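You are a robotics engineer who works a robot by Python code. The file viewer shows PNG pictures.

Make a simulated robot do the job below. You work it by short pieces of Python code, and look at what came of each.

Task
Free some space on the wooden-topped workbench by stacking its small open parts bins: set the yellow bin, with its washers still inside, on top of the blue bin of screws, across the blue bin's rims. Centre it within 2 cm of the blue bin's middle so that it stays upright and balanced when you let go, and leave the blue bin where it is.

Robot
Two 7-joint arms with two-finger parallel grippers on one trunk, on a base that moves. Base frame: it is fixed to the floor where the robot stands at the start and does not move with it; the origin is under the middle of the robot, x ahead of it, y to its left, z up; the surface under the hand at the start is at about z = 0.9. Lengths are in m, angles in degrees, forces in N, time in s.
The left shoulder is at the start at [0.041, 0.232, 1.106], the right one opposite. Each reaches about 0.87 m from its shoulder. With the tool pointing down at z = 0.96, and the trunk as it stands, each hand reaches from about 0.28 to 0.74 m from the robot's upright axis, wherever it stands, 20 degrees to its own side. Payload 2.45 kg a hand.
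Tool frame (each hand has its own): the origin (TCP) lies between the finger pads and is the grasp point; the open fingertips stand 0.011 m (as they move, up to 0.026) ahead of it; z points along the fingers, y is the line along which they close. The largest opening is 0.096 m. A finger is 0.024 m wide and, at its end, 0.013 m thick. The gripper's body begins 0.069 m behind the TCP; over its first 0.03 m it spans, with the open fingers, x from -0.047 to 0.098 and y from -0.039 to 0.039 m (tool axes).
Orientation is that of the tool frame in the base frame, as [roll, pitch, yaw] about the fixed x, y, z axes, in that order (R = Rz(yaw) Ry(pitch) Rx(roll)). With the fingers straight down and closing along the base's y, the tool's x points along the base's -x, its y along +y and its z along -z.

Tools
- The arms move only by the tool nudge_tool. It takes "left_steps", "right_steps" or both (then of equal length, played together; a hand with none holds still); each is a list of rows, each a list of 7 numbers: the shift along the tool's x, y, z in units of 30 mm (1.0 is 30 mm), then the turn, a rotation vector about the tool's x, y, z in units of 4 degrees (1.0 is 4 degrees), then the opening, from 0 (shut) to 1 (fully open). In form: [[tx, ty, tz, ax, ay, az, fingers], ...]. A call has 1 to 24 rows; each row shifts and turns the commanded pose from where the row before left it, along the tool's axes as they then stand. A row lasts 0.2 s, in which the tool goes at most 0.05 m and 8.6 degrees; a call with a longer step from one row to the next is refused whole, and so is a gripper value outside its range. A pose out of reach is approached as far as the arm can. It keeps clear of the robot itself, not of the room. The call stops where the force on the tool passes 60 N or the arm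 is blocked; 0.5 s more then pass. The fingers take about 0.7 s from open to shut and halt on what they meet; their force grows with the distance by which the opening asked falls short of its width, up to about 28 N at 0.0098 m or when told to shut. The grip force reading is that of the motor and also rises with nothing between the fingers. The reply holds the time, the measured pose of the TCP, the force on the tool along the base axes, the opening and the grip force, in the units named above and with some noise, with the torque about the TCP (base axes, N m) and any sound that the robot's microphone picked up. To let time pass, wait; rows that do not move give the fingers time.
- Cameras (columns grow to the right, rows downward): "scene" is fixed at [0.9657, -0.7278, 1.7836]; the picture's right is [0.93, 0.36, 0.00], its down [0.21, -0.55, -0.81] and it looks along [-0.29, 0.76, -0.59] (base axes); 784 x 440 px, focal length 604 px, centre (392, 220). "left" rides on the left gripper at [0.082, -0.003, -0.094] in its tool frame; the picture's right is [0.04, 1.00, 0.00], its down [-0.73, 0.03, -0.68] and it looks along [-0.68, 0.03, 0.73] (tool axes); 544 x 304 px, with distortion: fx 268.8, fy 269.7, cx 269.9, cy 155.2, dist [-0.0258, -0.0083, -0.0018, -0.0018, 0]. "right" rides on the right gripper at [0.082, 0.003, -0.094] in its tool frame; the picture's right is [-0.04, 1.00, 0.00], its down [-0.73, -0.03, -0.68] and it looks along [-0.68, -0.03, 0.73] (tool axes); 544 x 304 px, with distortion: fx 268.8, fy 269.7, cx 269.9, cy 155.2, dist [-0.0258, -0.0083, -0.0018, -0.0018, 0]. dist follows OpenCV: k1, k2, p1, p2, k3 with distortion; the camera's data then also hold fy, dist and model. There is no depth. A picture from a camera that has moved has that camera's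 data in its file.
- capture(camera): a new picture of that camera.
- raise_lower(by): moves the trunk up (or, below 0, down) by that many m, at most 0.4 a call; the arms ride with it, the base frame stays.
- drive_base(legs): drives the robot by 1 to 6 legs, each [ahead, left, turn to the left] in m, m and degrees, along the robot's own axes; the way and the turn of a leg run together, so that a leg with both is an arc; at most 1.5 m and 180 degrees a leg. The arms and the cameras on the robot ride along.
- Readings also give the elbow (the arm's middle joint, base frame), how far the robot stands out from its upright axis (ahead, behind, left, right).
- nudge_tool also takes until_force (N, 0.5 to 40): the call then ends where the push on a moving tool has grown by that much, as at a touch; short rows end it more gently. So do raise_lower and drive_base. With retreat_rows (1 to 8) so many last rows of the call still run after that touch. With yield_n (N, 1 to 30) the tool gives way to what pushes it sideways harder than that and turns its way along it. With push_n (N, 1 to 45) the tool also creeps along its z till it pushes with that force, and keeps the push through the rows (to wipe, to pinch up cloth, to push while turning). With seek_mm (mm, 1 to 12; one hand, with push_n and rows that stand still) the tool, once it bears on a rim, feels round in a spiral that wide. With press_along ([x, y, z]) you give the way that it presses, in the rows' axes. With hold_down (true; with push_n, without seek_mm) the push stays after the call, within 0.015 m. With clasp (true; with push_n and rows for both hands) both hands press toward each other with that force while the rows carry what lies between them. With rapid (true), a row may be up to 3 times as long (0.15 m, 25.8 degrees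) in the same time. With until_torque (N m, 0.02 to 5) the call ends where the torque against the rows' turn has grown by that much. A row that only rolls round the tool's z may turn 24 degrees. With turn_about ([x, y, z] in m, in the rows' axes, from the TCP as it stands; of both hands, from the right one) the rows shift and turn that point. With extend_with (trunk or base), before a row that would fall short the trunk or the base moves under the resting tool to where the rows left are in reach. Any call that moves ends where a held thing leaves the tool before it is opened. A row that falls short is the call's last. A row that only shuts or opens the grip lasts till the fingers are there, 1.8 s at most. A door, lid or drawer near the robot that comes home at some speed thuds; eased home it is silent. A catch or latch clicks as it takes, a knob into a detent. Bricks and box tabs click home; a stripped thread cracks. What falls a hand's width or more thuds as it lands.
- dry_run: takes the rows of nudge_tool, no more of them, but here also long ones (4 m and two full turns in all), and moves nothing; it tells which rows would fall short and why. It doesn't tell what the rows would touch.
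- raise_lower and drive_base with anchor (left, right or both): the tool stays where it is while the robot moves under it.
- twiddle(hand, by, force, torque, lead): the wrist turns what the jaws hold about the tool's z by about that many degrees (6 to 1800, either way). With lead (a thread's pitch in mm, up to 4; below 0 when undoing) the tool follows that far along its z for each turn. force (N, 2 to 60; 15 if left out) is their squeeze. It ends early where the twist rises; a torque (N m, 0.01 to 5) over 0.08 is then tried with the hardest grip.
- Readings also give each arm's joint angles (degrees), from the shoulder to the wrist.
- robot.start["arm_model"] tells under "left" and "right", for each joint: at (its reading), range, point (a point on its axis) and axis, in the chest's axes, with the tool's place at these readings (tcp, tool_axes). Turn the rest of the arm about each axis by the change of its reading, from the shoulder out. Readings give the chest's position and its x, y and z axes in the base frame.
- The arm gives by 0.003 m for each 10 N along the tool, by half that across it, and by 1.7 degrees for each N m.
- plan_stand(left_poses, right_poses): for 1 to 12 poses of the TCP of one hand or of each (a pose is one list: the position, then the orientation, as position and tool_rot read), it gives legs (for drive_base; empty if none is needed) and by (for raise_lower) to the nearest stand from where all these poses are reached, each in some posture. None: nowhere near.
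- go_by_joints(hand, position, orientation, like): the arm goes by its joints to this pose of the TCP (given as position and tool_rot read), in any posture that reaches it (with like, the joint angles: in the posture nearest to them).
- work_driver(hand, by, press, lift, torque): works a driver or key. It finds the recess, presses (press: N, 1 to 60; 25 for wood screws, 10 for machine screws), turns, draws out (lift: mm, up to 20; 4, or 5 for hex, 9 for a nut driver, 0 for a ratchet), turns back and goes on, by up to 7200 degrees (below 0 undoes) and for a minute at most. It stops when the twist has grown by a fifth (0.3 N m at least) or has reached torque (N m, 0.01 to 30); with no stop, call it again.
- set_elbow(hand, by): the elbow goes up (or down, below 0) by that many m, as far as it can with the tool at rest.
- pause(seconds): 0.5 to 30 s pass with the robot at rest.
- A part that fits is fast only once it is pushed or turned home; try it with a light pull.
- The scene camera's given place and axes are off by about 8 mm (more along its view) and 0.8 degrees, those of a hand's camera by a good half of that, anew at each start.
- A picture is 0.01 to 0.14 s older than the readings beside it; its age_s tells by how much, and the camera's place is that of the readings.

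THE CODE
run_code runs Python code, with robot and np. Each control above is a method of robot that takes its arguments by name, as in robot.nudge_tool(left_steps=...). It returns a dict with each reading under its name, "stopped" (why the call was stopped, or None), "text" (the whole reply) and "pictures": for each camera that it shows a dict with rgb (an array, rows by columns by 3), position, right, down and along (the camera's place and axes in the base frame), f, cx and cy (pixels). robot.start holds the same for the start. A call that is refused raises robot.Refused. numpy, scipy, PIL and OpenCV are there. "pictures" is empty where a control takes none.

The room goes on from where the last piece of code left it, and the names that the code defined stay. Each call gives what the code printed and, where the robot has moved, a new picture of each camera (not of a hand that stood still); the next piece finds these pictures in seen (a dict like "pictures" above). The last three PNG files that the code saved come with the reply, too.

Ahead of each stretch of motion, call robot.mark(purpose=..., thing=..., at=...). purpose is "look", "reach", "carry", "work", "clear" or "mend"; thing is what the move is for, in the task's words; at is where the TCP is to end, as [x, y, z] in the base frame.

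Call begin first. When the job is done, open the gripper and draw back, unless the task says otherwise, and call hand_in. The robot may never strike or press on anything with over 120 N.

Request:
begin()

```text
The code runs in /workdir/runs/start0.
clock: 0.0
left_position: [0.4007, 0.3653, 1.1978]
left_tool_rot: [-180.0, 0.0, -179.9]
left_ft_force: [-0.3, 1.0, 0.5]
left_ft_torque: [0.01, -0.02, -0.02]
left_finger_gap: 0.096
left_finger_force: 0.0
left_joint angles: [-4.6, 131.3, 32.0, 96.6, 132.9, -99.3, 26.1]
left_elbow: [0.1081, 0.4813, 1.3372]
right_position: [0.441, -0.1004, 1.1483]
right_tool_rot: [-179.8, -0.1, -180.0]
right_ft_force: [-0.1, 0.0, -0.3]
right_ft_torque: [0.01, 0.01, 0.04]
right_finger_gap: 0.0958
right_finger_force: 0.0
right_joint angles: [113.2, 28.0, -70.1, 96.3, -69.8, 115.2, -104.3]
right_elbow: [0.3393, -0.3656, 1.2124]
trunk travel left (down, up): [-0.275, 0.292]
robot x, y, heading: [-0.0013, 0.0027, -0.1]
stands out: [0.488, 0.275, 0.562, 0.441]
chest position: [0.0249, 0.0035, 1.1084]
chest axes: [[0.9947, -0.0001, -0.1024], [0.0, 1.0, -0.0014], [0.1024, 0.0014, 0.9947]]
at 0 s; pictures: scene, right, left
```

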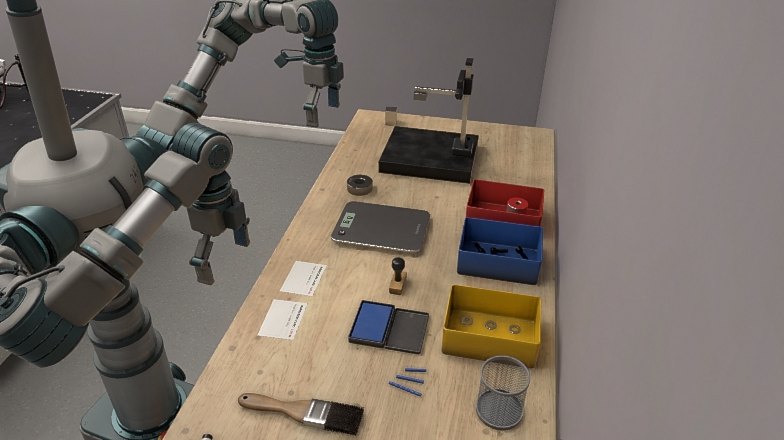

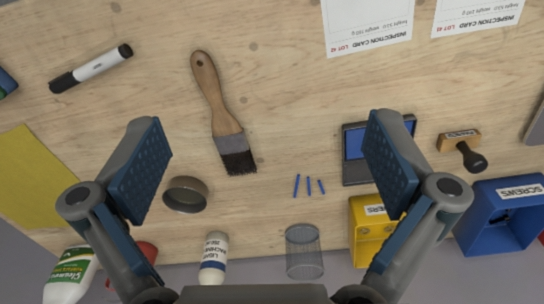

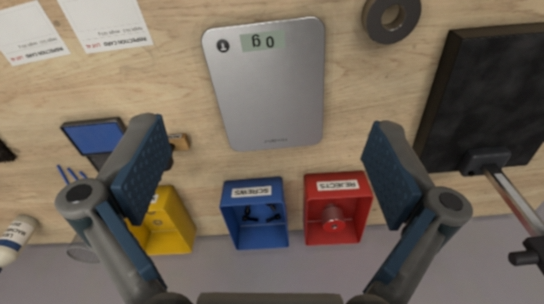

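```python
from PIL import Image
import cv2
S=robot.start
print(S.keys())
for k,p in S['pictures'].items():
    print(k,{a:b for a,b in p.items() if a!='rgb'})
print(S['arm_model'])
print(S['text'])
def crop(p,box,sc,name):
    im=Image.fromarray(p['rgb']).crop(box)
    im=im.resize((im.width*sc,im.height*sc),Image.BICUBIC); im.save(name)
P0=S['pictures']
crop(P0['scene'],(420,165,580,385),5,'a.png')
crop(P0['left'],(110,155,390,265),5,'b.png')
crop(P0['right'],(330,160,544,290),6,'c.png')
```

```text
dict_keys(['stopped', 'text', 'clock', 'left_position', 'left_tool_rot', 'left_ft_force', 'left_ft_torque', 'left_finger_gap', 'left_finger_force', 'left_joint angles', 'left_elbow', 'right_position', 'right_tool_rot', 'right_ft_force', 'right_ft_torque', 'right_finger_gap', 'right_finger_force', 'right_joint angles', 'right_elbow', 'trunk travel left (down, up)', 'robot x, y, heading', 'stands out', 'chest position', 'chest axes', 'pictures', 'arm_model'])
scene {'position': array([ 0.9657, -0.7278,  1.7836]), 'right': array([0.9344, 0.3563, 0.    ]), 'down': array([ 0.2086, -0.547 , -0.8108]), 'along': array([-0.2889,  0.7575, -0.5854]), 'f': 604.4, 'cx': 392.0, 'cy': 220.0, 'age_s': 0.056}
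right {'position': array([ 0.3609, -0.0954,  1.2403]), 'right': array([ 0.0419,  0.9991, -0.0027]), 'down': array([ 0.734 , -0.029 ,  0.6786]), 'along': array([ 0.6779, -0.0304, -0.7345]), 'f': 268.8, 'cx': 269.9, 'cy': 155.2, 'fy': 269.7, 'dist': array([-0.0258, -0.0083, -0.0018, -0.0018,  0.    ]), 'model': 'radial', 'age_s': 0.032}
left {'position': array([0.3193, 0.3625, 1.2921]), 'right': array([-4.080e-02,  9.992e-01,  1.000e-04]), 'down': array([0.7335, 0.0299, 0.6791]), 'along': array([ 0.6786,  0.0277, -0.7341]), 'f': 268.8, 'cx': 269.9, 'cy': 155.2, 'fy': 269.7, 'dist': array([-0.0258, -0.0083, -0.0018, -0.0018,  0.    ]), 'model': 'radial', 'age_s': 0.038}
{'left': {'at': [-4.61, 131.3, 31.99, 96.61, 132.87, -99.3, 26.13], 'range': [[-66.0, 170.0], [-23.0, 147.0], [-147.0, 147.0], [2.0, 144.0], [-164.0, 164.0], [-115.0, 115.0], [-172.0, 172.0]], 'point': [[0.0156, 0.1599, 0.0011], [0.0156, 0.2309, 0.0012], [0.0208, 0.3081, 0.0691], [0.0595, 0.4778, 0.2375], [0.1518, 0.4552, 0.2843], [0.338, 0.3617, 0.3389], [0.3438, 0.3618, 0.2842]], 'axis': [[0.0001, -1.0, -0.0014], [0.9971, 0.0002, -0.0765], [-0.0504, -0.7504, -0.659], [0.4795, 0.5607, -0.6751], [-0.8645, 0.434, -0.2535], [-0.4368, -0.8983, -0.0484], [-0.1058, -0.0022, 0.9944]], 'slides': [False, False, False, False, False, False, False], 'tcp': [0.3598, 0.3622, 0.1335], 'tool_axes': [[-0.9944, -0.001, -0.1058], [-0.0012, 1.0, 0.0021], [0.1058, 0.0022, -0.9944]]}, 'right': {'at': [113.24, 27.97, -70.05, 96.33, -69.76, 115.18, -104.3], 'range': [[-66.0, 170.0], [-23.0, 147.0], [-147.0, 147.0], [2.0, 144.0], [-164.0, 164.0], [-115.0, 115.0], [-172.0, 172.0]], 'point': [[0.0156, -0.1629, 0.0007], [0.0157, -0.2339, 0.0006], [0.0991, -0.2822, 0.0367], [0.3019, -0.3698, 0.136], [0.3453, -0.2924, 0.1936], [0.3836,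 -0.1036, 0.2901], [0.3894, -0.1035, 0.2354]], 'axis': [[0.0001, -1.0, -0.0014], [0.3982, 0.0013, -0.9173], [0.8102, -0.4694, 0.351], [-0.521, -0.3024, 0.7982], [0.1776, 0.8762, 0.448], [-0.9635, 0.2474, -0.1019], [0.1055, 0.0015, -0.9944]], 'slides': [False, False, False, False, False, False, False], 'tcp': [0.4054, -0.1033, 0.0847], 'tool_axes': [[-0.9944, 0.0005, -0.1055], [0.0003, 1.0, 0.0015], [0.1055, 0.0015, -0.9944]]}}
clock: 0.0
left_position: [0.4007, 0.3653, 1.1978]
left_tool_rot: [-180.0, 0.0, -179.9]
left_ft_force: [-0.3, 1.0, 0.5]
left_ft_torque: [0.01, -0.02, -0.02]
left_finger_gap: 0.096
left_finger_force: 0.0
left_joint angles: [-4.6, 131.3, 32.0, 96.6, 132.9, -99.3, 26.1]
left_elbow: [0.1081, 0.4813, 1.3372]
right_position: [0.441, -0.1004, 1.1483]
right_tool_rot: [-179.8, -0.1, -180.0]
right_ft_force: [-0.1, 0.0, -0.3]
right_ft_torque: [0.01, 0.01, 0.04]
right_finger_gap: 0.0958
right_finger_force: 0.0
right_joint angles: [113.2, 28.0, -70.1, 96.3, -69.8, 115.2, -104.3]
right_elbow: [0.3393, -0.3656, 1.2124]
trunk travel left (down, up): [-0.275, 0.292]
robot x, y, heading: [-0.0013, 0.0027, -0.1]
stands out: [0.488, 0.275, 0.562, 0.441]
chest position: [0.0249, 0.0035, 1.1084]
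chest axes: [[0.9947, -0.0001, -0.1024], [0.0, 1.0, -0.0014], [0.1024, 0.0014, 0.9947]]
at 0 s; pictures: a.png, b.png, c.png
```

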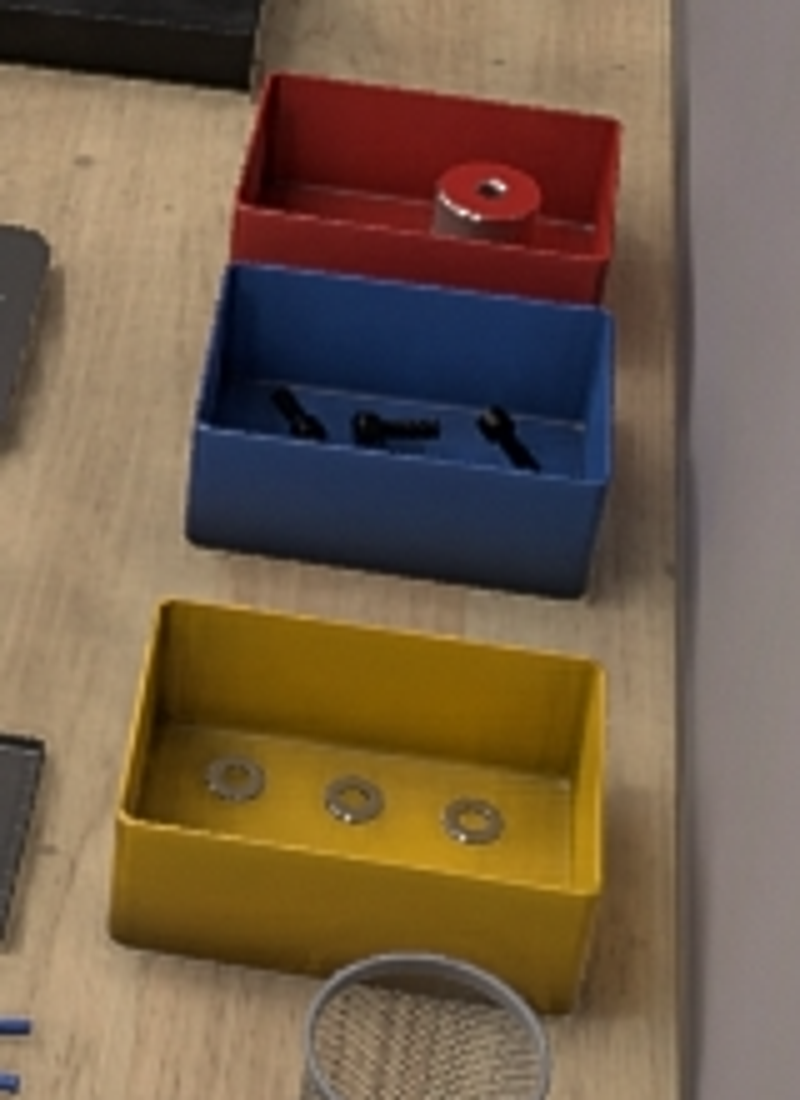

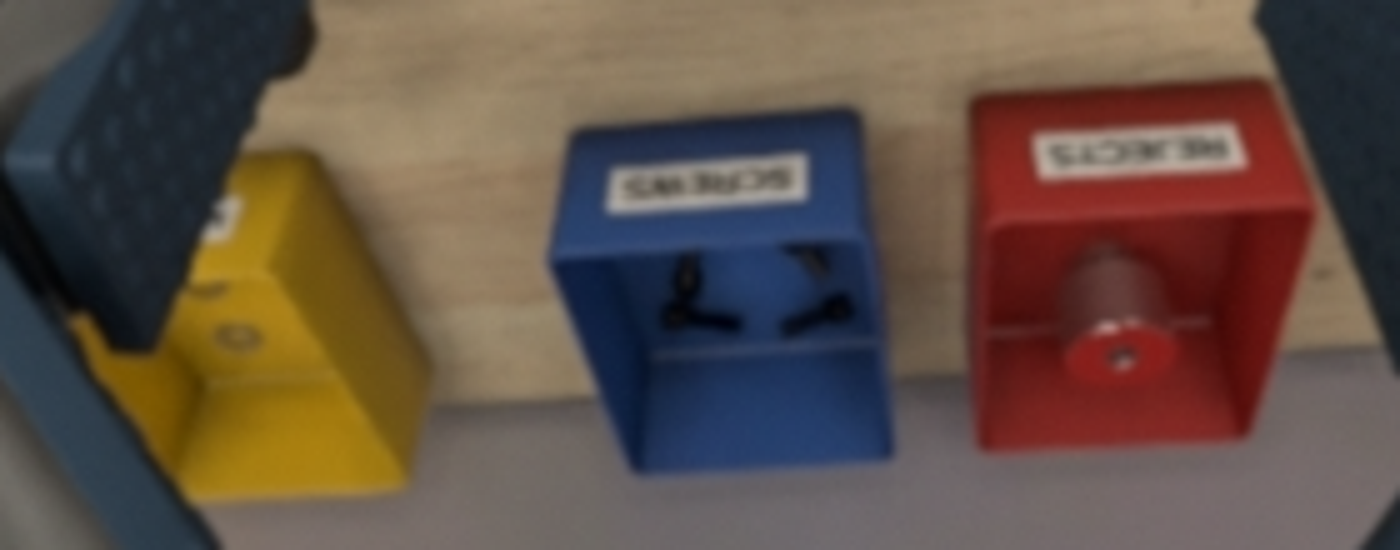

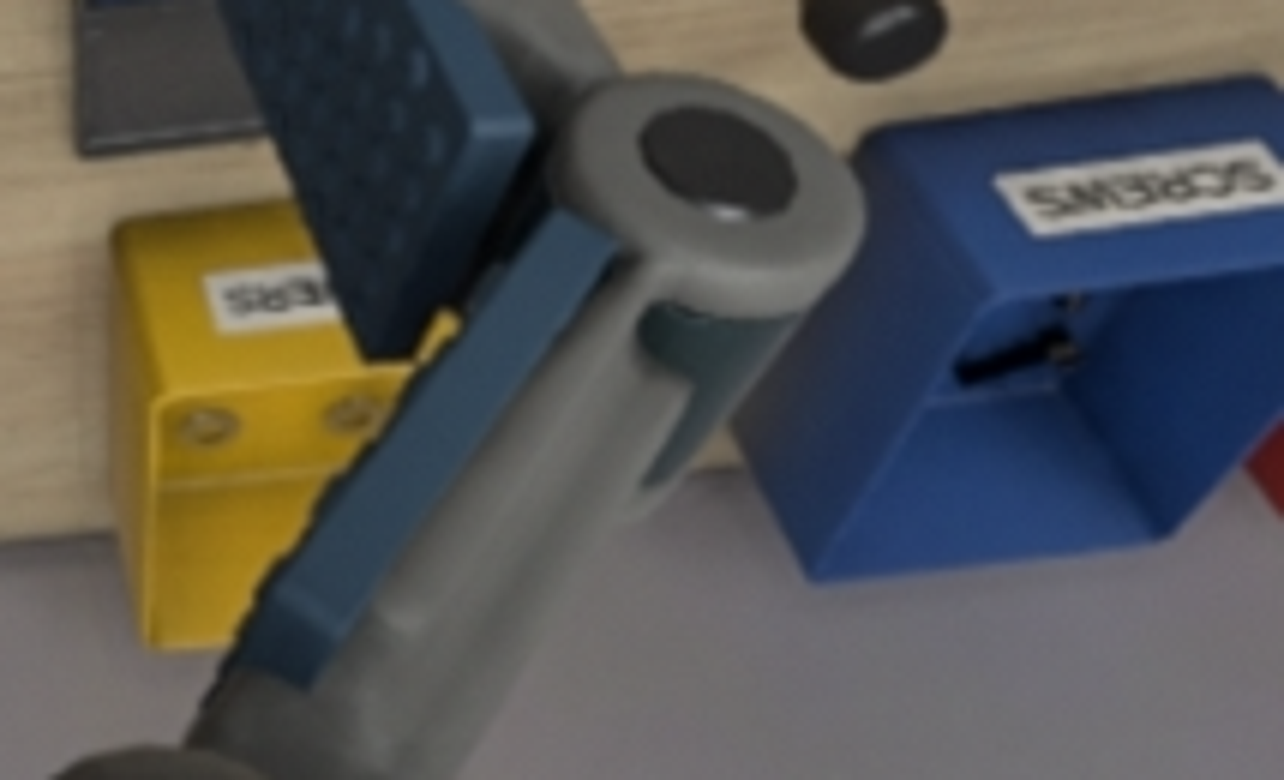

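```python
def ray(p,u,v):
    if 'dist' in p:
        K=np.array([[p['f'],0,p['cx']],[0,p['fy'],p['cy']],[0,0,1.]])
        x,y=cv2.undistortPoints(np.array([[[u,v]]],float),K,np.array(p['dist']))[0,0]
    else:
        x,y=(u-p['cx'])/p['f'],(v-p['cy'])/p['f']
    d=x*np.array(p['right'])+y*np.array(p['down'])+np.array(p['along'])
    return np.array(p['position']),d/np.linalg.norm(d)
def proj(p,X):
    X=np.atleast_2d(X)-p['position']
    c=np.stack([X@p['right'],X@p['down'],X@p['along']],1)
    x,y=c[:,0]/c[:,2],c[:,1]/c[:,2]
    if 'dist' in p:
        k1,k2,p1,p2,k3=p['dist']; r2=x*x+y*y; k=1+k1*r2+k2*r2*r2
        x,y=x*k+2*p1*x*y+p2*(r2+2*x*x), y*k+p1*(r2+2*y*y)+2*p2*x*y
    return np.stack([x*p['f']+p['cx'],y*p.get('fy',p['f'])+p['cy']],1)
def tri(rs):
    A=np.zeros((3,3));b=np.zeros(3)
    for o,d in rs:
        M=np.eye(3)-np.outer(d,d);A+=M;b+=M@o
    X=np.linalg.solve(A,b)
    return X,[round(np.linalg.norm(np.cross(X-o,d))*1000,1) for o,d in rs]
def onz(p,u,v,z):
    o,d=ray(p,u,v);return o+d*(z-o[2])/d[2]
sc=lambda u,v:('scene',420+u/5-.5,165+v/5-.5)
lf=lambda u,v:('left',110+u/5-.5,155+v/5-.5)
rt=lambda u,v:('right',330+u/6-.5,160+v/6-.5)
obs={
'Y--':[sc(118,817),rt(155,398)],'Y-+':[sc(163,601),lf(272,270)],'Y++':[sc(605,660),lf(408,488)],'Y+-':[sc(598,893),rt(147,648),lf(185,500)],
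'Yb--':[sc(110,940),rt(112,225)],
'B--':[sc(197,425),lf(551,257),rt(990,298)],'B-+':[sc(228,263),lf(866,236)],'B++':[sc(613,309),lf(893,459),rt(1172,538)],'B+-':[sc(608,482),lf(634,473),rt(812,582)],
'Bb--':[sc(187,542),lf(572,130),rt(865,135)]}
for k,o in obs.items():
    X,e=tri([ray(P0[c],u,v) for c,u,v in o]);print(k,X.round(4),e)
for k,o in obs.items():
    z=0.9 if 'b' in k else 0.975
    print(k,[(c,onz(P0[c],u,v,z).round(3)) for c,u,v in o])
```

```text
Y-- [0.7754 0.0354 0.9785] [np.float64(1.8), np.float64(1.8)]
Y-+ [0.7594 0.167  0.9719] [np.float64(7.0), np.float64(7.0)]
Y++ [0.9301 0.1941 0.974 ] [np.float64(6.9), np.float64(6.9)]
Y+- [0.9531 0.073  0.9721] [np.float64(10.1), np.float64(6.3), np.float64(12.2)]
Yb-- [0.776  0.0357 0.9135] [np.float64(2.6), np.float64(2.6)]
B-- [0.7444 0.276  0.9746] [np.float64(7.6), np.float64(8.0), np.float64(4.5)]
B-+ [0.7218 0.399  0.9757] [np.float64(7.2), np.float64(7.2)]
B++ [0.8945 0.4235 0.9752] [np.float64(5.6), np.float64(6.0), np.float64(3.4)]
B+- [0.914  0.3013 0.9745] [np.float64(6.4), np.float64(6.9), np.float64(4.0)]
Bb-- [0.7453 0.2752 0.9095] [np.float64(8.5), np.float64(8.2), np.float64(5.6)]
Y-- [('scene', array([0.774, 0.036, 0.975])), ('right', array([0.783, 0.039, 0.975]))]
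Y-+ [('scene', array([0.757, 0.156, 0.975])), ('left', array([0.764, 0.171, 0.975]))]
Y++ [('scene', array([0.927, 0.184, 0.975])), ('left', array([0.94 , 0.196, 0.975]))]
Y+- [('scene', array([0.945, 0.062, 0.975])), ('right', array([0.951, 0.066, 0.975])), ('left', array([0.959, 0.083, 0.975]))]
Yb-- [('scene', array([0.773, 0.044, 0.9  ])), ('right', array([0.796, 0.044, 0.9  ]))]
B-- [('scene', array([0.739, 0.269, 0.975])), ('left', array([0.751, 0.282, 0.975])), ('right', array([0.747, 0.272, 0.975]))]
B-+ [('scene', array([0.72 , 0.389, 0.975])), ('left', array([0.732, 0.404, 0.975]))]
B++ [('scene', array([0.891, 0.416, 0.975])), ('left', array([0.902, 0.429, 0.975])), ('right', array([0.898, 0.422, 0.975]))]
B+- [('scene', array([0.91 , 0.293, 0.975])), ('left', array([0.92 , 0.307, 0.975])), ('right', array([0.917, 0.299, 0.975]))]
Bb-- [('scene', array([0.736, 0.279, 0.9  ])), ('left', array([0.761, 0.28 , 0.9  ])), ('right', array([0.762, 0.283, 0.9  ]))]
at 0 s; pictures: none, as the robot has not moved
```

```python
from scipy.optimize import least_squares
from scipy.spatial.transform import Rotation as Rot
for n,(u,v) in {'edge1':(357,111),'edge2':(165,436),'back1':(555,130),'back2':(556,436),'stamp':(397,290),'cup':(501,410),'stand':(465,150),'redb':(466.5,217)}.items():
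    print(n,onz(P0['scene'],u,v,0.905).round(3))
for n,(u,v) in {'r--':(235,205),'r-+':(270,74),'r++':(620,120),'r+-':(612,257)}.items():
    print(n,onz(P0['scene'],*sc(u,v)[1:],0.975).round(3))
for n,(u,v) in {'r--':(985,225),'r-+':(1313,207),'r++':(1250,438),'r+-':(980,451)}.items():
    print(n,onz(P0['left'],*lf(u,v)[1:],0.975).round(3))
def corner(c,yaw,L,W,z,sx,sy):
    u=np.array([np.cos(yaw),np.sin(yaw)]);v=np.array([-u[1],u[0]])
    return np.r_[np.array(c)+sx*L/2*u+sy*W/2*v,z]
obs['Yb+-']=[sc(570,1012)];obs['Bb+-']=[sc(585,597)];obs['Bb-+']=[lf(858,108)];obs['Yb-+']=[lf(312,152)];obs['Yb++']=[lf(432,368)]
def adj(p,d):
    q=dict(p);R=Rot.from_rotvec(d[3:]).as_matrix()
    q['position']=p['position']+d[:3]
    for a in('right','down','along'):q[a]=R@p[a]
    return q
def res(x):
    cams={c:adj(P0[c],x[12+6*i:18+6*i]) for i,c in enumerate(['scene','left','right'])}
    r=[]
    for k,o in obs.items():
        b=x[0:3] if k[0]=='Y' else x[3:6]
        s=[1 if ch=='+' else -1 for ch in k[-2:]]
        X=corner(b[:2],b[2],x[6]-(x[10] if 'b' in k else 0),x[7]-(x[10] if 'b' in k else 0),x[9] if 'b' in k else x[8],*s)
        for c,u,v in o: r+=list((proj(cams[c],X)[0]-[u,v])/0.7)
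    for i,(sp,sr) in enumerate([(.008,.8),(.004,.4),(.004,.4)]):
        r+=list(x[12+6*i:15+6*i]/sp*1.5)+list(x[15+6*i:18+6*i]/np.radians(sr)*1.5)
    r+=[x[10]/0.01,x[11]]
    return np.array(r)
x0=np.r_[.855,.117,.16,.82,.35,.16,.172,.124,.975,.905,0,0,np.zeros(18)]
f=least_squares(res,x0);print(f.x[:12].round(4),np.degrees(f.x[[2,5]]),f.cost);print(f.x[12:].reshape(3,6).round(4))
fit0=f.x.copy()
Y=f.x[:3];B=f.x[3:6];L,W,zr,zb=f.x[6:10]
def uv(a):return np.array([np.cos(a),np.sin(a),0]),np.array([-np.sin(a),np.cos(a),0])
uy,vy=uv(Y[2]);ub,vb=uv(B[2]);H=zr-zb
for s in(1,-1):
    g=np.r_[Y[:2],zr-.02]+s*vy*W/2; pl=np.r_[B[:2],zr-.02+H]-ub*W/2
    yg=180+np.degrees(Y[2]);yp=180+np.degrees(B[2])+90*s
    poses=[[*g,180,0,yg],[*(g+[0,0,.11]),180,0,yg],[*(pl+[0,0,.04]),180,0,yp],[*pl,180,0,yp],[*(pl+[0,0,.1]),180,0,yp]]
    print(s,np.round(poses,3).tolist())
    print('L',robot.plan_stand(left_poses=poses)['text']);print('R',robot.plan_stand(right_poses=poses)['text'])
```

```text
edge1 [0.204 0.944 0.905]
edge2 [ 0.398 -0.298  0.905]
back1 [0.837 1.04  0.905]
back2 [ 1.005 -0.067  0.905]
stamp [0.633 0.174 0.905]
cup [ 0.908 -0.048  0.905]
stand [0.608 0.816 0.905]
redb [0.702 0.487 0.905]
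r-- [0.71  0.436 0.975]
r-+ [0.696 0.555 0.975]
r++ [0.868 0.575 0.975]
r+- [0.884 0.457 0.975]
r-- [0.724 0.449 0.975]
r-+ [0.709 0.571 0.975]
r++ [0.878 0.593 0.975]
r+- [0.893 0.469 0.975]
[ 0.8634  0.1169  0.1625  0.8275  0.3511  0.1564  0.1738  0.1235  0.9717
  0.906   0.0012 -0.    ] [9.30777314 8.96014421] 18.29096826739262
[[ 0.0054  0.0002  0.0001  0.0028 -0.0089 -0.0007]
 [-0.0017 -0.002   0.0002 -0.0019  0.0019 -0.0043]
 [ 0.0004  0.0019 -0.0002 -0.0011  0.0006 -0.0009]]
1 [[0.853, 0.178, 0.952, 180.0, 0.0, 189.308], [0.853, 0.178, 1.062, 180.0, 0.0, 189.308], [0.767, 0.341, 1.057, 180.0, 0.0, 278.96], [0.767, 0.341, 1.017, 180.0, 0.0, 278.96], [0.767, 0.341, 1.117, 180.0, 0.0, 278.96]]
L legs: [[0.075, 0.075, 0.0], [0.0, 0.0, -60.0]]
by: 0.1
R legs: [[0.15, 0.0, 0.0], [0.0, 0.0, 90.0]]
by: 0.0
-1 [[0.873, 0.056, 0.952, 180.0, 0.0, 189.308], [0.873, 0.056, 1.062, 180.0, 0.0, 189.308], [0.767, 0.341, 1.057, 180.0, 0.0, 98.96], [0.767, 0.341, 1.017, 180.0, 0.0, 98.96], [0.767, 0.341, 1.117, 180.0, 0.0, 98.96]]
L legs: [[0.15, 0.0, 0.0], [0.0, 0.0, -90.0]]
by: 0.2
R legs: [[0.15, 0.0, 0.0], [0.0, 0.0, 90.0]]
by: 0.0
at 0 s; pictures: scene
```

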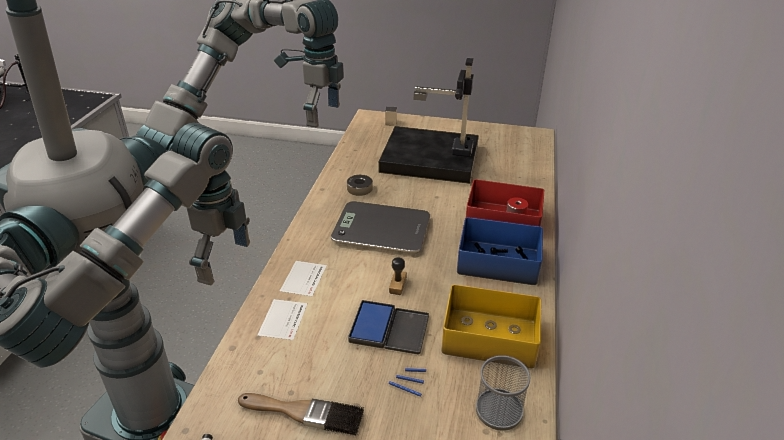

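```python
crop(P0['scene'],(0,240,280,440),4,'a.png')
for n,(u,v,z) in {'basecorner':(80,420,0.2),'b2':(190,385,0.2),'b3':(100,400,0.2)}.items():
    for zz in (0.1,0.2,0.3): print(n,zz,onz(P0['scene'],u,v,zz).round(3))
im=Image.fromarray(P0['scene']['rgb']).resize((1568,880),Image.BICUBIC)
a=np.array(im)
for z,col in((0.0,(255,0,0)),(0.25,(0,255,0))):
    pts=proj(P0['scene'],np.array([[.275,.275,z],[.275,-.275,z],[-.275,-.275,z],[-.275,.275,z]]))*2
    cv2.polylines(a,[pts.astype(np.int32)],True,col,1)
pts=proj(P0['scene'],np.array([[0,0,0],[0,0,1.1]]))*2
cv2.polylines(a,[pts.astype(np.int32)],True,(255,255,0),1)
Image.fromarray(a).save('b.png')
def Rm(rpy):return Rot.from_euler('xyz',rpy,degrees=True).as_matrix()
def rows_between(p0,R0,p1,R1,n,g):
    rows=[];rv=Rot.from_matrix(R0.T@R1).as_rotvec()/n;R=R0.copy()
    for i in range(n):
        rows.append([*(R.T@(p1-p0)/n/0.03),*(np.degrees(rv)/4),g]);R=R@Rot.from_rotvec(rv).as_matrix()
    return rows
g=np.r_[Y[:2],zr-.02]+vy*W/2
for tilt in(0,30,45):
    Rg=Rot.from_euler('z',Y[2]).as_matrix()@Rot.from_euler('y',-tilt,degrees=True).as_matrix()@Rm([180,0,180])
    print(tilt,Rg[:,2].round(2),robot.dry_run(left_steps=rows_between(np.array(S['left_position']),Rm(S['left_tool_rot']),g,Rg,12,1))['text'])
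```

```text
basecorner 0.1 [-0.419  0.046  0.1  ]
basecorner 0.2 [-0.337  0.     0.2  ]
basecorner 0.3 [-0.255 -0.046  0.3  ]
b2 0.1 [-0.17   0.293  0.1  ]
b2 0.2 [-0.103  0.232  0.2  ]
b2 0.3 [-0.035  0.172  0.3  ]
b3 0.1 [-0.415  0.132  0.1  ]
b3 0.2 [-0.333  0.081  0.2  ]
b3 0.3 [-0.251  0.03   0.3  ]
0 [-0.  0. -1.] left hand would fall short: row 6, 7, 8, 9, 10, 11, 12 (row 6: joint 1, 2 at its end (1 is at the shoulder); short by 0.019 m and 0.0 degrees; no clear posture reaches the last pose from here; it does with the base 0.2 m ahead and 0.0 to the left and the trunk moved by -0.15; with extend_with the robot looks for a place from which the rows are in reach)
30 [ 0.49  0.08 -0.87] left hand would fall short: row 8, 9, 10, 11, 12 (row 8: joint 1, 2 at its end (1 is at the shoulder); short by 0.039 m and 2.0 degrees; no clear posture reaches the last pose from here; it does with the base 0.1 m ahead and 0.0 to the left; with extend_with the robot looks for a place from which the rows are in reach)
45 [ 0.7   0.11 -0.71] left hand would fall short: row 9, 10, 11, 12 (row 9: joint 1, 2 at its end (1 is at the shoulder); short by 0.046 m and 4.0 degrees; the last pose is in reach with the trunk moved by -0.05 m; with extend_with the robot looks for a place from which the rows are in reach)
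at 0 s; pictures: scene, a.png, b.png
```

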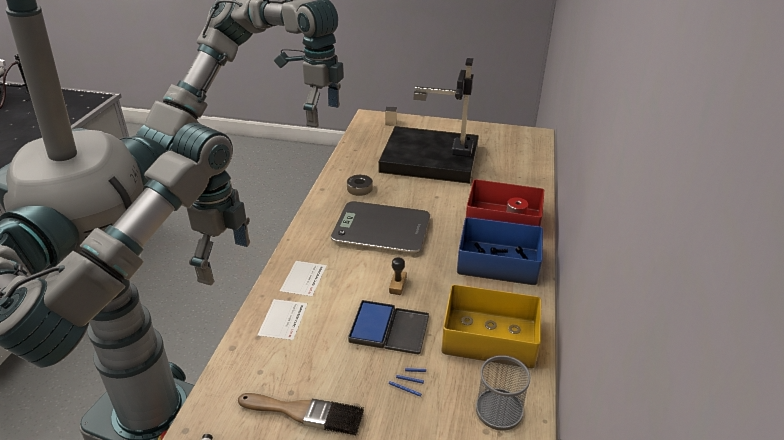

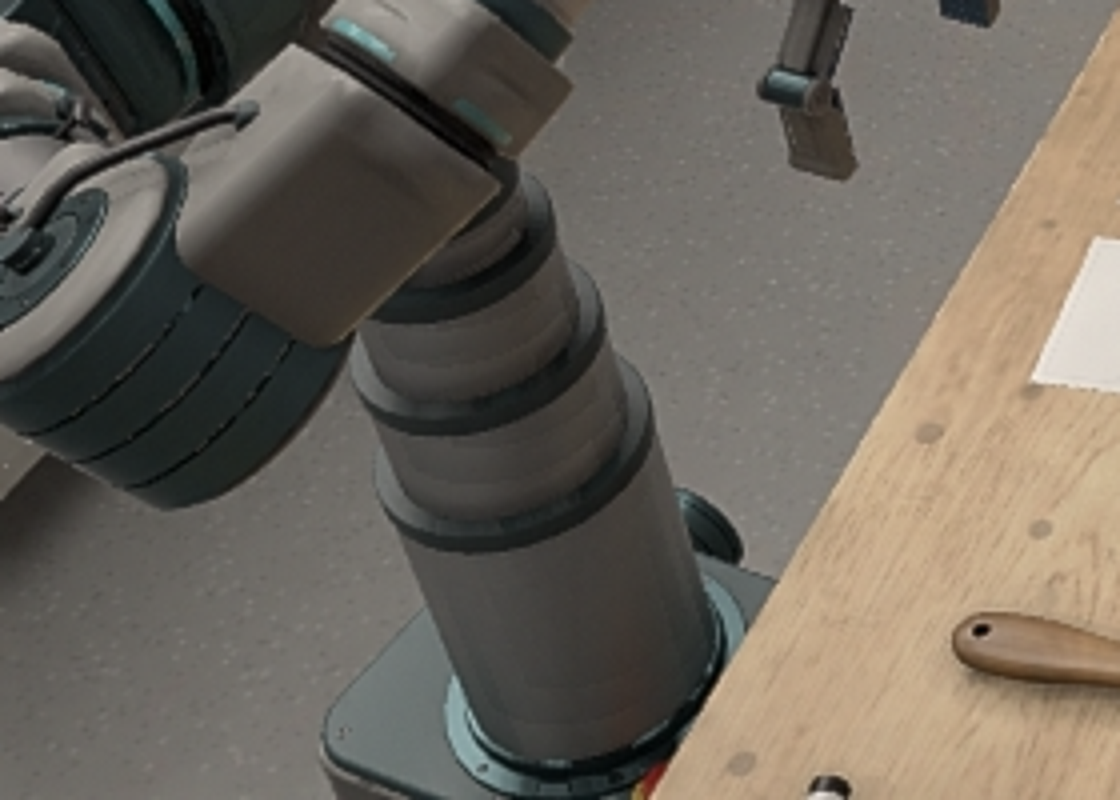

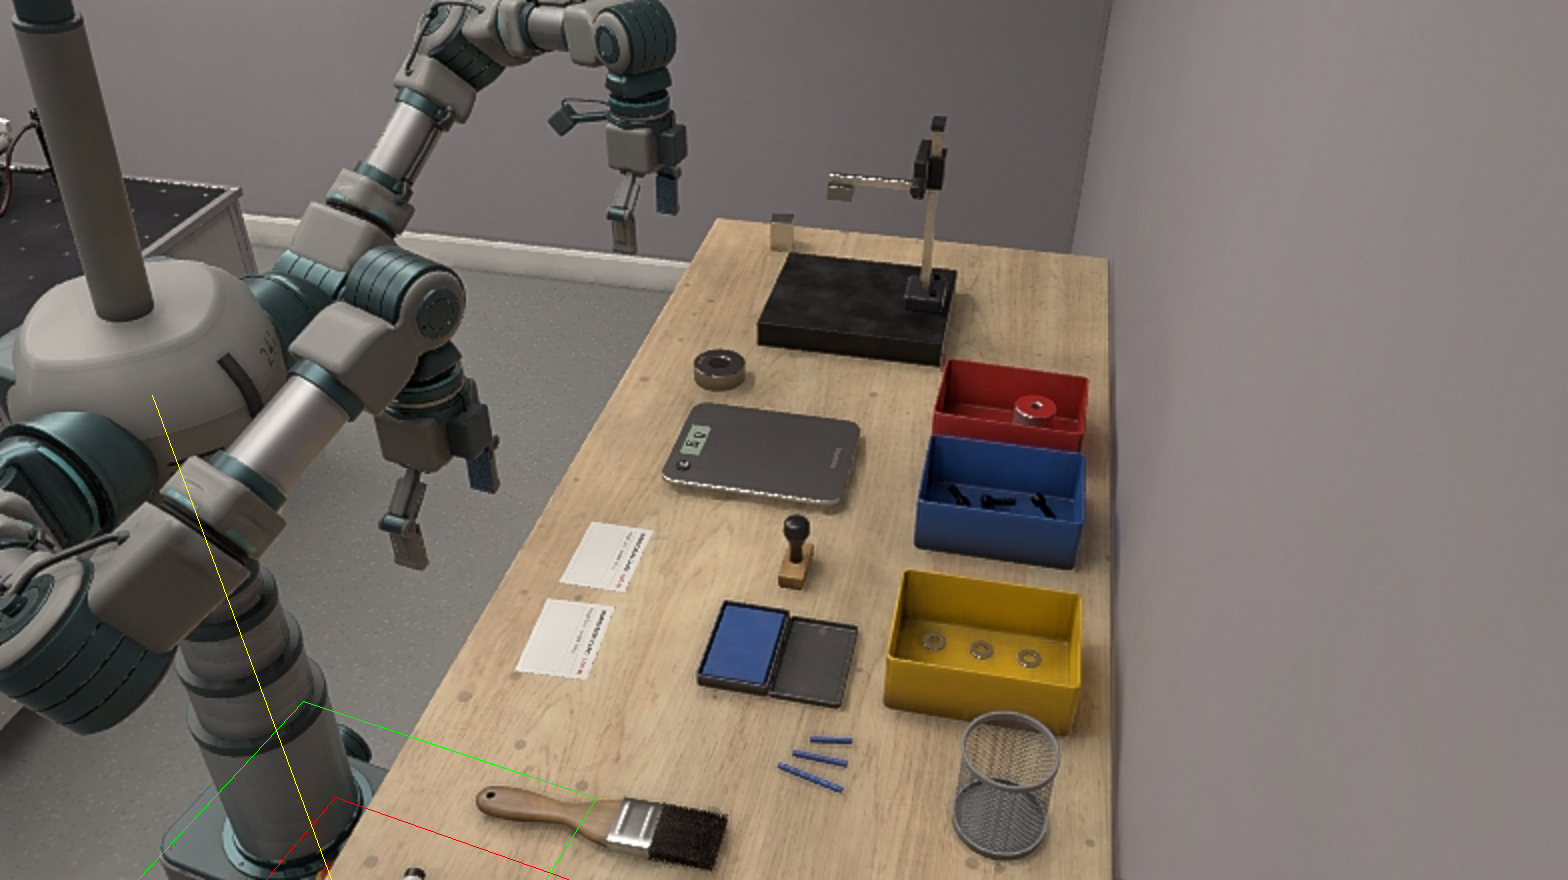

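```python
for x in (0.75,0.8,0.85,0.9):
    print(x,robot.plan_stand(left_poses=[[x-0.04,0.3,1.0,180,0,180]],right_poses=[[x+0.0,-0.2,1.0,180,0,180]])['text'].replace('\n',' '))
def Rtool(yaw,tilt):return Rot.from_euler('z',yaw).as_matrix()@Rot.from_euler('y',-tilt,degrees=True).as_matrix()@Rm([180,0,180])
def rpy(R):return Rot.from_matrix(R).as_euler('xyz',degrees=True)
for tilt in (0,15,25,35,45):
  for s in(1,-1):
    g=np.r_[Y[:2],zr-.02]+s*vy*W/2; pl=np.r_[B[:2],zr-.02+H]-ub*W/2
    Rg=Rtool(Y[2],tilt);Rp=Rtool(B[2]+s*np.pi/2,tilt)
    poses=[[*g,*rpy(Rg)],[*(g+[0,0,.1]),*rpy(Rg)],[*(pl+[0,0,.03]),*rpy(Rp)],[*pl,*rpy(Rp)]]
    print(tilt,s,'L',robot.plan_stand(left_poses=poses)['text'].replace('\n',' '),'| R',robot.plan_stand(right_poses=poses)['text'].replace('\n',' '))
```

```text
0.75 legs: [[0.15, -0.15, 0.0]] by: 0.0
0.8 legs: None by: None
0.85 legs: None by: None
0.9 legs: None by: None
0 1 L legs: [[0.15, 0.0, 0.0], [0.0, 0.0, -90.0]] by: 0.1 | R legs: [[0.15, 0.0, 0.0], [0.0, 0.0, 90.0]] by: 0.0
0 -1 L legs: [[0.15, 0.0, 0.0], [0.0, 0.0, -90.0]] by: 0.1 | R legs: [[0.15, 0.0, 0.0], [0.0, 0.0, 90.0]] by: 0.0
15 1 L legs: [[0.075, 0.075, 0.0], [0.0, 0.0, -60.0]] by: 0.0 | R legs: [[0.075, 0.075, 0.0], [0.0, 0.0, 90.0]] by: 0.0
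15 -1 L legs: [[0.075, 0.075, 0.0], [0.0, 0.0, -60.0]] by: 0.0 | R legs: [[0.15, 0.0, 0.0], [0.0, 0.0, 90.0]] by: 0.0
25 1 L legs: [[0.075, 0.0, 0.0], [0.0, 0.0, -60.0]] by: 0.0 | R legs: [[0.075, 0.0, 0.0], [0.0, 0.0, 90.0]] by: 0.0
25 -1 L legs: [[0.075, 0.075, 0.0], [0.0, 0.0, -60.0]] by: 0.1 | R legs: [[0.075, 0.15, 0.0], [0.0, 0.0, 90.0]] by: 0.0
35 1 L legs: [[0.075, 0.0, 0.0], [0.0, 0.0, -60.0]] by: 0.0 | R legs: [[0.075, 0.075, 0.0], [0.0, 0.0, 60.0]] by: 0.0
35 -1 L legs: [[0.075, 0.15, 0.0], [0.0, 0.0, -60.0]] by: 0.0 | R legs: [[0.075, 0.15, 0.0], [0.0, 0.0, 90.0]] by: 0.0
45 1 L legs: [[0.075, 0.0, 0.0], [0.0, 0.0, -60.0]] by: 0.0 | R legs: [[0.075, 0.075, 0.0], [0.0, 0.0, 60.0]] by: 0.0
45 -1 L legs: [[0.075, 0.15, 0.0], [0.0, 0.0, -60.0]] by: 0.0 | R legs: [[0.075, 0.15, 0.0], [0.0, 0.0, 90.0]] by: 0.0
at 0 s; pictures: scene
```

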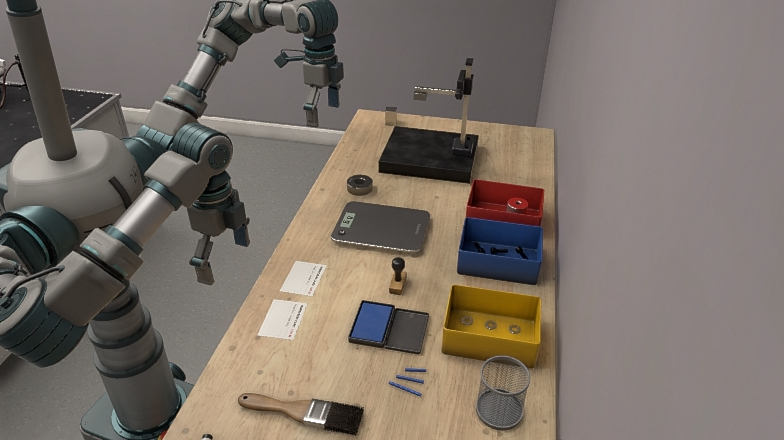

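```python
AM=S['arm_model']
def fk(hand,q,full=False):
    m=AM[hand];R=np.eye(3);t=np.zeros(3);pts=[];axs=[]
    for i in range(7):
        a=np.array(m['axis'][i]);a=a/np.linalg.norm(a);p=np.array(m['point'][i])
        pts.append(R@p+t);axs.append(R@a)
        Ri=Rot.from_rotvec(a*np.radians(q[i]-m['at'][i])).as_matrix()
        t=R@(p-Ri@p)+t;R=R@Ri
    P=R@np.array(m['tcp'])+t;RR=R@np.array(m['tool_axes']).T
    return (P,RR,np.array(pts),np.array(axs)) if full else (P,RR)
Cp=np.array(S['chest position']);CR=np.array(S['chest axes']).T
P_,R_=fk('left',AM['left']['at']);print(CR@P_+Cp,(CR@R_).round(3))
def ik(hand,q,P,R,it=40):
    rg=np.array(AM[hand]['range']);q=np.array(q,float);mid=rg.mean(1);hw=(rg[:,1]-rg[:,0])/2
    for _ in range(it):
        p,r,pts,axs=fk(hand,q,True)
        e=np.r_[P-p,Rot.from_matrix(R@r.T).as_rotvec()*0.3]
        J=np.vstack([np.cross(axs,p-pts).T,axs.T*0.3])
        Ji=J.T@np.linalg.inv(J@J.T+1e-4*np.eye(6))
        z=-((q-mid)/hw)**7*0.03
        dq=Ji@e+(np.eye(7)-Ji@J)@z
        q=np.clip(q+np.degrees(np.clip(dq,-.2,.2)),rg[:,0],rg[:,1])
    return q,np.linalg.norm(e),np.min(np.minimum(q-rg[:,0],rg[:,1]-q))
def to_robot(b,P,R):
    Rb=Rot.from_euler('z',b[2],degrees=True).as_matrix()
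    return Rb.T@(P-[b[0],b[1],0]),Rb.T@R
def keyposes(tilt,s):
    g=np.r_[Y[:2],zr-.02]+s*vy*W/2; pl=np.r_[B[:2],zr-.02+H]-ub*W/2
    Rg=Rtool(Y[2],tilt);Rp=Rtool(B[2]+s*np.pi/2,tilt)
    return [(g+[0,0,.1]-0.03*uy,Rg),(g,Rg),(g+[0,0,.1],Rg),(pl+[0,0,.035],Rp),(pl,Rp),(pl+[-.02,0,.1],Rp)]
def evalp(hand,b,tilt,s,verbose=False):
    q=np.array(AM[hand]['at']);p0,R0=np.array(S[hand+'_position']),Rm(S[hand+'_tool_rot']);worst=0;mm=999;out=[]
    for j,(P,R) in enumerate(keyposes(tilt,s)):
        P,R=to_robot(b,P,R);n=4 if j in(0,3) else 1
        for i in range(1,n+1):
            Pi=p0+(P-p0)*i/n;Ri=R0@Rot.from_rotvec(Rot.from_matrix(R0.T@R).as_rotvec()*i/n).as_matrix()
            q,e,m=ik(hand,q,CR.T@(Pi-Cp),CR.T@Ri,it=15);worst=max(worst,e);mm=min(mm,m)
        out.append(q.round())
        p0,R0=P,R
    if verbose:print(np.array(out))
    return round(worst,4),round(mm,1),min(o[3] for o in out)
for hand,bs in(('left',[(.13,0,0),(.13,0,-15),(.12,0.03,-25),(.11,0.05,-35),(.10,0.07,-45),(.075,.075,-60)]),('right',[(.11,0.15,10),(.1,.15,25),(.1,.15,40),(.1,.1,55)])):
    for b in bs:
        print(hand,b,[(tilt,)+evalp(hand,b,tilt,1) for tilt in(0,12,22)])
```

```text
[0.39646346 0.36585092 1.20384185] [[-1.    -0.001  0.003]
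 [-0.001  1.     0.001]
 [-0.003  0.001 -1.   ]]
left (0.13, 0, 0) [(0, np.float64(0.2516), np.float64(0.0), np.float64(26.0)), (12, np.float64(0.2075), np.float64(0.0), np.float64(46.0)), (22, np.float64(0.1561), np.float64(0.0), np.float64(52.0))]
left (0.13, 0, -15) [(0, np.float64(0.0526), np.float64(0.0), np.float64(40.0)), (12, np.float64(0.0), np.float64(0.3), np.float64(60.0)), (22, np.float64(0.0), np.float64(3.6), np.float64(73.0))]
left (0.12, 0.03, -25) [(0, np.float64(0.0), np.float64(5.4), np.float64(53.0)), (12, np.float64(0.0), np.float64(9.7), np.float64(70.0)), (22, np.float64(0.0), np.float64(11.9), np.float64(81.0))]
left (0.11, 0.05, -35) [(0, np.float64(0.0), np.float64(16.3), np.float64(62.0)), (12, np.float64(0.0), np.float64(18.1), np.float64(77.0)), (22, np.float64(0.0), np.float64(16.8), np.float64(86.0))]
left (0.1, 0.07, -45) [(0, np.float64(0.0), np.float64(18.6), np.float64(69.0)), (12, np.float64(0.0), np.float64(18.0), np.float64(82.0)), (22, np.float64(0.0), np.float64(16.7), np.float64(90.0))]
left (0.075, 0.075, -60) [(0, np.float64(0.0), np.float64(9.7), np.float64(70.0)), (12, np.float64(0.0), np.float64(10.9), np.float64(83.0)), (22, np.float64(0.0), np.float64(12.1), np.float64(89.0))]
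right (0.11, 0.15, 10) [(0, np.float64(0.3774), np.float64(0.0), np.float64(8.0)), (12, np.float64(0.4126), np.float64(0.0), np.float64(4.0)), (22, np.float64(0.3893), np.float64(0.0), np.float64(6.0))]
right (0.1, 0.15, 25) [(0, np.float64(0.3558), np.float64(0.0), np.float64(13.0)), (12, np.float64(0.2969), np.float64(0.0), np.float64(29.0)), (22, np.float64(0.277), np.float64(0.0), np.float64(41.0))]
right (0.1, 0.15, 40) [(0, np.float64(0.2214), np.float64(0.0), np.float64(52.0)), (12, np.float64(0.2109), np.float64(0.0), np.float64(61.0)), (22, np.float64(0.2085), np.float64(0.0), np.float64(67.0))]
right (0.1, 0.1, 55) [(0, np.float64(0.1805), np.float64(0.0), np.float64(64.0)), (12, np.float64(0.174), np.float64(0.0), np.float64(71.0)), (22, np.float64(0.1746), np.float64(0.0), np.float64(77.0))]
at 0 s; pictures: none, as the robot has not moved
```

```python
for b in[(.105,.045,-40),(.085,.08,-40)]:
  for tilt in(0,10):
    p0,R0=np.array(S['left_position']),Rm(S['left_tool_rot']);rows=[]
    for j,(P,R) in enumerate(keyposes(tilt,1)):
        P,R=to_robot(b,P,R);rows+=rows_between(p0,R0,P,R,6 if j in(0,3) else 3,0.5);p0,R0=P,R
    print(b,tilt,evalp('left',b,tilt,1,verbose=(tilt==0)),robot.dry_run(left_steps=rows)['text'])
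```

```text
[[-21. 122.  18.  76. 121. -86.  47.]
 [-36. 121.  20.  72. 120. -75.  43.]
 [-29. 124.  22.  66. 122. -87.  41.]
 [ 24. 118. -26.  86. 117. -87. 124.]
 [ 26. 117. -30.  89. 115. -83. 125.]
 [ 25. 124. -22.  85. 121. -94. 123.]]
(0.105, 0.045, -40) 0 (np.float64(0.0), np.float64(19.2), np.float64(66.0)) every row is in reach
(0.105, 0.045, -40) 10 (np.float64(0.0), np.float64(19.8), np.float64(78.0)) every row is in reach
[[-30. 127.  23.  68. 124. -85.  45.]
 [-44. 126.  26.  64. 124. -75.  42.]
 [-38. 129.  28.  57. 125. -87.  40.]
 [ 13. 117. -14.  83. 117. -88. 127.]
 [ 14. 114. -18.  86. 115. -84. 128.]
 [ 16. 122. -13.  82. 122. -94. 126.]]
(0.085, 0.08, -40) 0 (np.float64(0.0), np.float64(17.7), np.float64(57.0)) every row is in reach
(0.085, 0.08, -40) 10 (np.float64(0.0), np.float64(18.6), np.float64(71.0)) every row is in reach
at 0 s; pictures: scene
```

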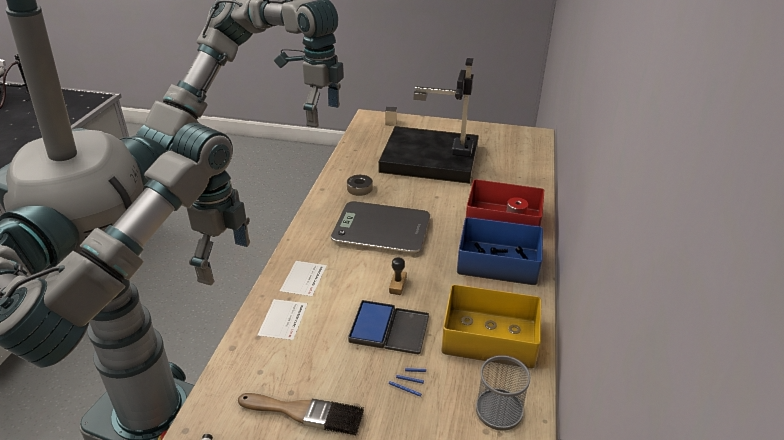

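```python
robot.mark(purpose="reach",thing="yellow bin",at=[0.645,0.067,1.198])
r=robot.drive_base(legs=[[0.085,0.08,-40]])
print(r['text'])
```

```text
clock: 6.4
left_position: [0.6334, 0.1075, 1.1982]
left_tool_rot: [-179.8, -0.1, 144.3]
left_ft_force: [-0.6, 0.1, 0.0]
left_ft_torque: [-0.04, 0.02, 0.03]
left_finger_gap: 0.096
left_finger_force: 0.1
left_joint angles: [-4.7, 131.3, 32.0, 96.5, 132.9, -99.3, 26.1]
left_elbow: [0.4626, 0.3728, 1.3389]
right_position: [0.3952, -0.2942, 1.1471]
right_tool_rot: [-180.0, 0.0, 144.2]
right_ft_force: [-0.1, 0.3, -0.6]
right_ft_torque: [0.02, -0.03, -0.03]
right_finger_gap: 0.0958
right_finger_force: 0.0
right_joint angles: [113.2, 27.9, -70.1, 96.3, -69.8, 115.2, -104.3]
right_elbow: [0.1565, -0.4554, 1.2138]
trunk travel left (down, up): [-0.275, 0.292]
robot x, y, heading: [0.0909, 0.0489, -35.7]
stands out: [0.489, 0.3, 0.562, 0.441]
chest position: [0.116, 0.0311, 1.1071]
chest axes: [[0.8071, -0.5815, -0.1024], [0.5845, 0.8114, -0.0014], [0.0839, -0.0587, 0.9947]]
stops so far: 1
stopped in leg 1: the robot was blocked (the scanner: something stands in the base's way); the commanded pose is now the measured one
at 6 s; pictures: scene, right, left
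```

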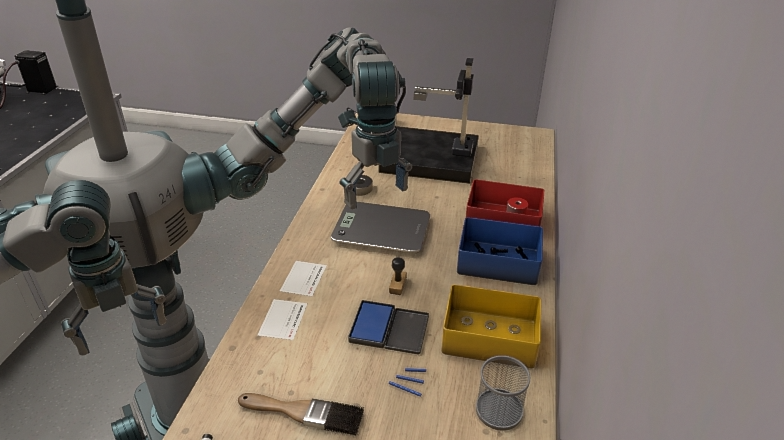

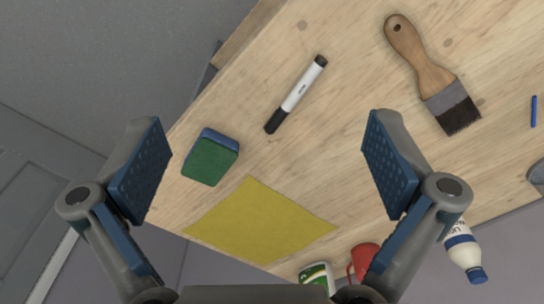

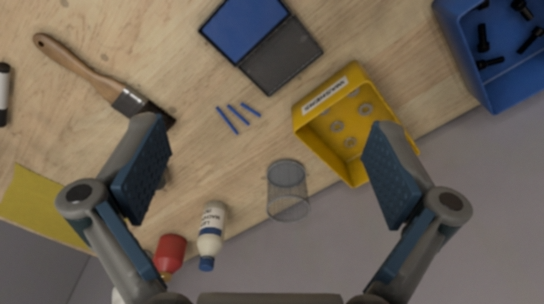

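```python
P1={k:dict(v) for k,v in r['pictures'].items()}
cur=r
b=r['robot x, y, heading']
for tilt in(0,10):
    p0,R0=np.array(cur['left_position']),Rm(cur['left_tool_rot']);rows=[]
    for j,(P,R) in enumerate(keyposes(tilt,1)):
        rows+=rows_between(p0,R0,P,R,6 if j in(0,3) else 3,0.5);p0,R0=P,R
    print(tilt,evalp('left',b,tilt,1,verbose=True),robot.dry_run(left_steps=rows)['text'])
def box_edges(b,L,W,z0,z1):
    c=[corner(b[:2],b[2],L,W,z,sx,sy) for z in(z0,z1) for sx,sy in((-1,-1),(-1,1),(1,1),(1,-1))]
    return [(c[i],c[j]) for i,j in((0,1),(1,2),(2,3),(3,0),(4,5),(5,6),(6,7),(7,4),(0,4),(1,5),(2,6),(3,7))]
def overlay(p,edges,box,s,name):
    im=Image.fromarray(p['rgb']).crop(box);a=np.array(im.resize((im.width*s,im.height*s),Image.BICUBIC))
    for e0,e1 in edges:
        X=np.linspace(e0,e1,12)
        if ((X-p['position'])@p['along']).min()<0.02:continue
        pts=(proj(p,X)+.5-box[:2])*s
        cv2.polylines(a,[pts.round().astype(np.int32)],False,(0,255,0),1)
    Image.fromarray(a).save(name)
overlay(P1['left'],box_edges(Y,L,W,zb,zr)+box_edges(B,L,W,zb,zr),(270,0,544,200),5,'a.png')
crop(P1['left'],(270,0,544,200),5,'b.png')
```

```text
[[-34. 130.  26.  67. 125. -85.  43.]
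 [-47. 129.  28.  62. 125. -75.  39.]
 [-41. 132.  31.  55. 126. -88.  37.]
 [  5. 116.  -6.  81. 117. -88. 123.]
 [  6. 114.  -9.  83. 115. -84. 125.]
 [  9. 121.  -6.  79. 121. -94. 123.]]
0 (np.float64(0.0), np.float64(15.2), np.float64(55.0)) every row is in reach
[[-27. 127.  23.  78. 116. -77.  50.]
 [-40. 126.  24.  75. 114. -66.  49.]
 [-33. 129.  27.  69. 117. -78.  45.]
 [ -2. 122.  -4.  81. 115. -89. 126.]
 [ -3. 119.  -6.  84. 113. -85. 127.]
 [  3. 126.  -5.  80. 118. -95. 124.]]
10 (np.float64(0.0), np.float64(18.0), np.float64(69.0)) every row is in reach
Traceback (most recent call last):
  File "code9", line 21, in <module>
    overlay(P1['left'],box_edges(Y,L,W,zb,zr)+box_edges(B,L,W,zb,zr),(270,0,544,200),5,'a.png')
            ~~^^^^^^^^
KeyError: 'left'
at 6 s; pictures: scene
```

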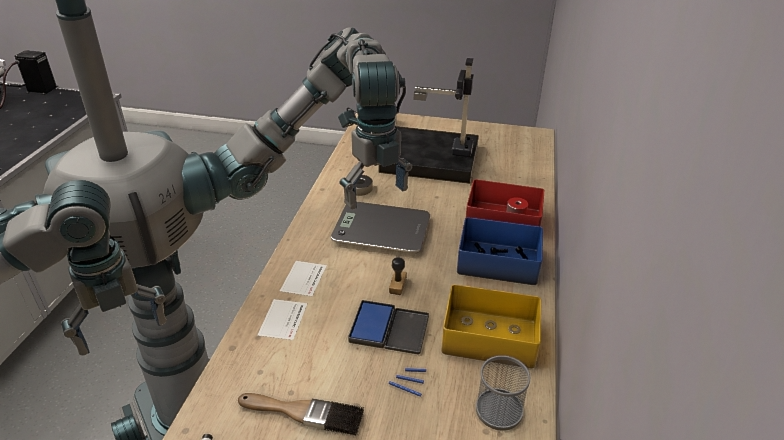

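```python
c=robot.capture(camera='left');print(c.keys());P1=c['pictures']
overlay(P1['left'],box_edges(Y,L,W,zb,zr)+box_edges(B,L,W,zb,zr),(270,0,544,200),5,'a.png')
crop(P1['left'],(270,0,544,200),5,'b.png')
```

```text
dict_keys(['stopped', 'text', 'taken', 'pictures'])
at 6 s; pictures: a.png, b.png
```

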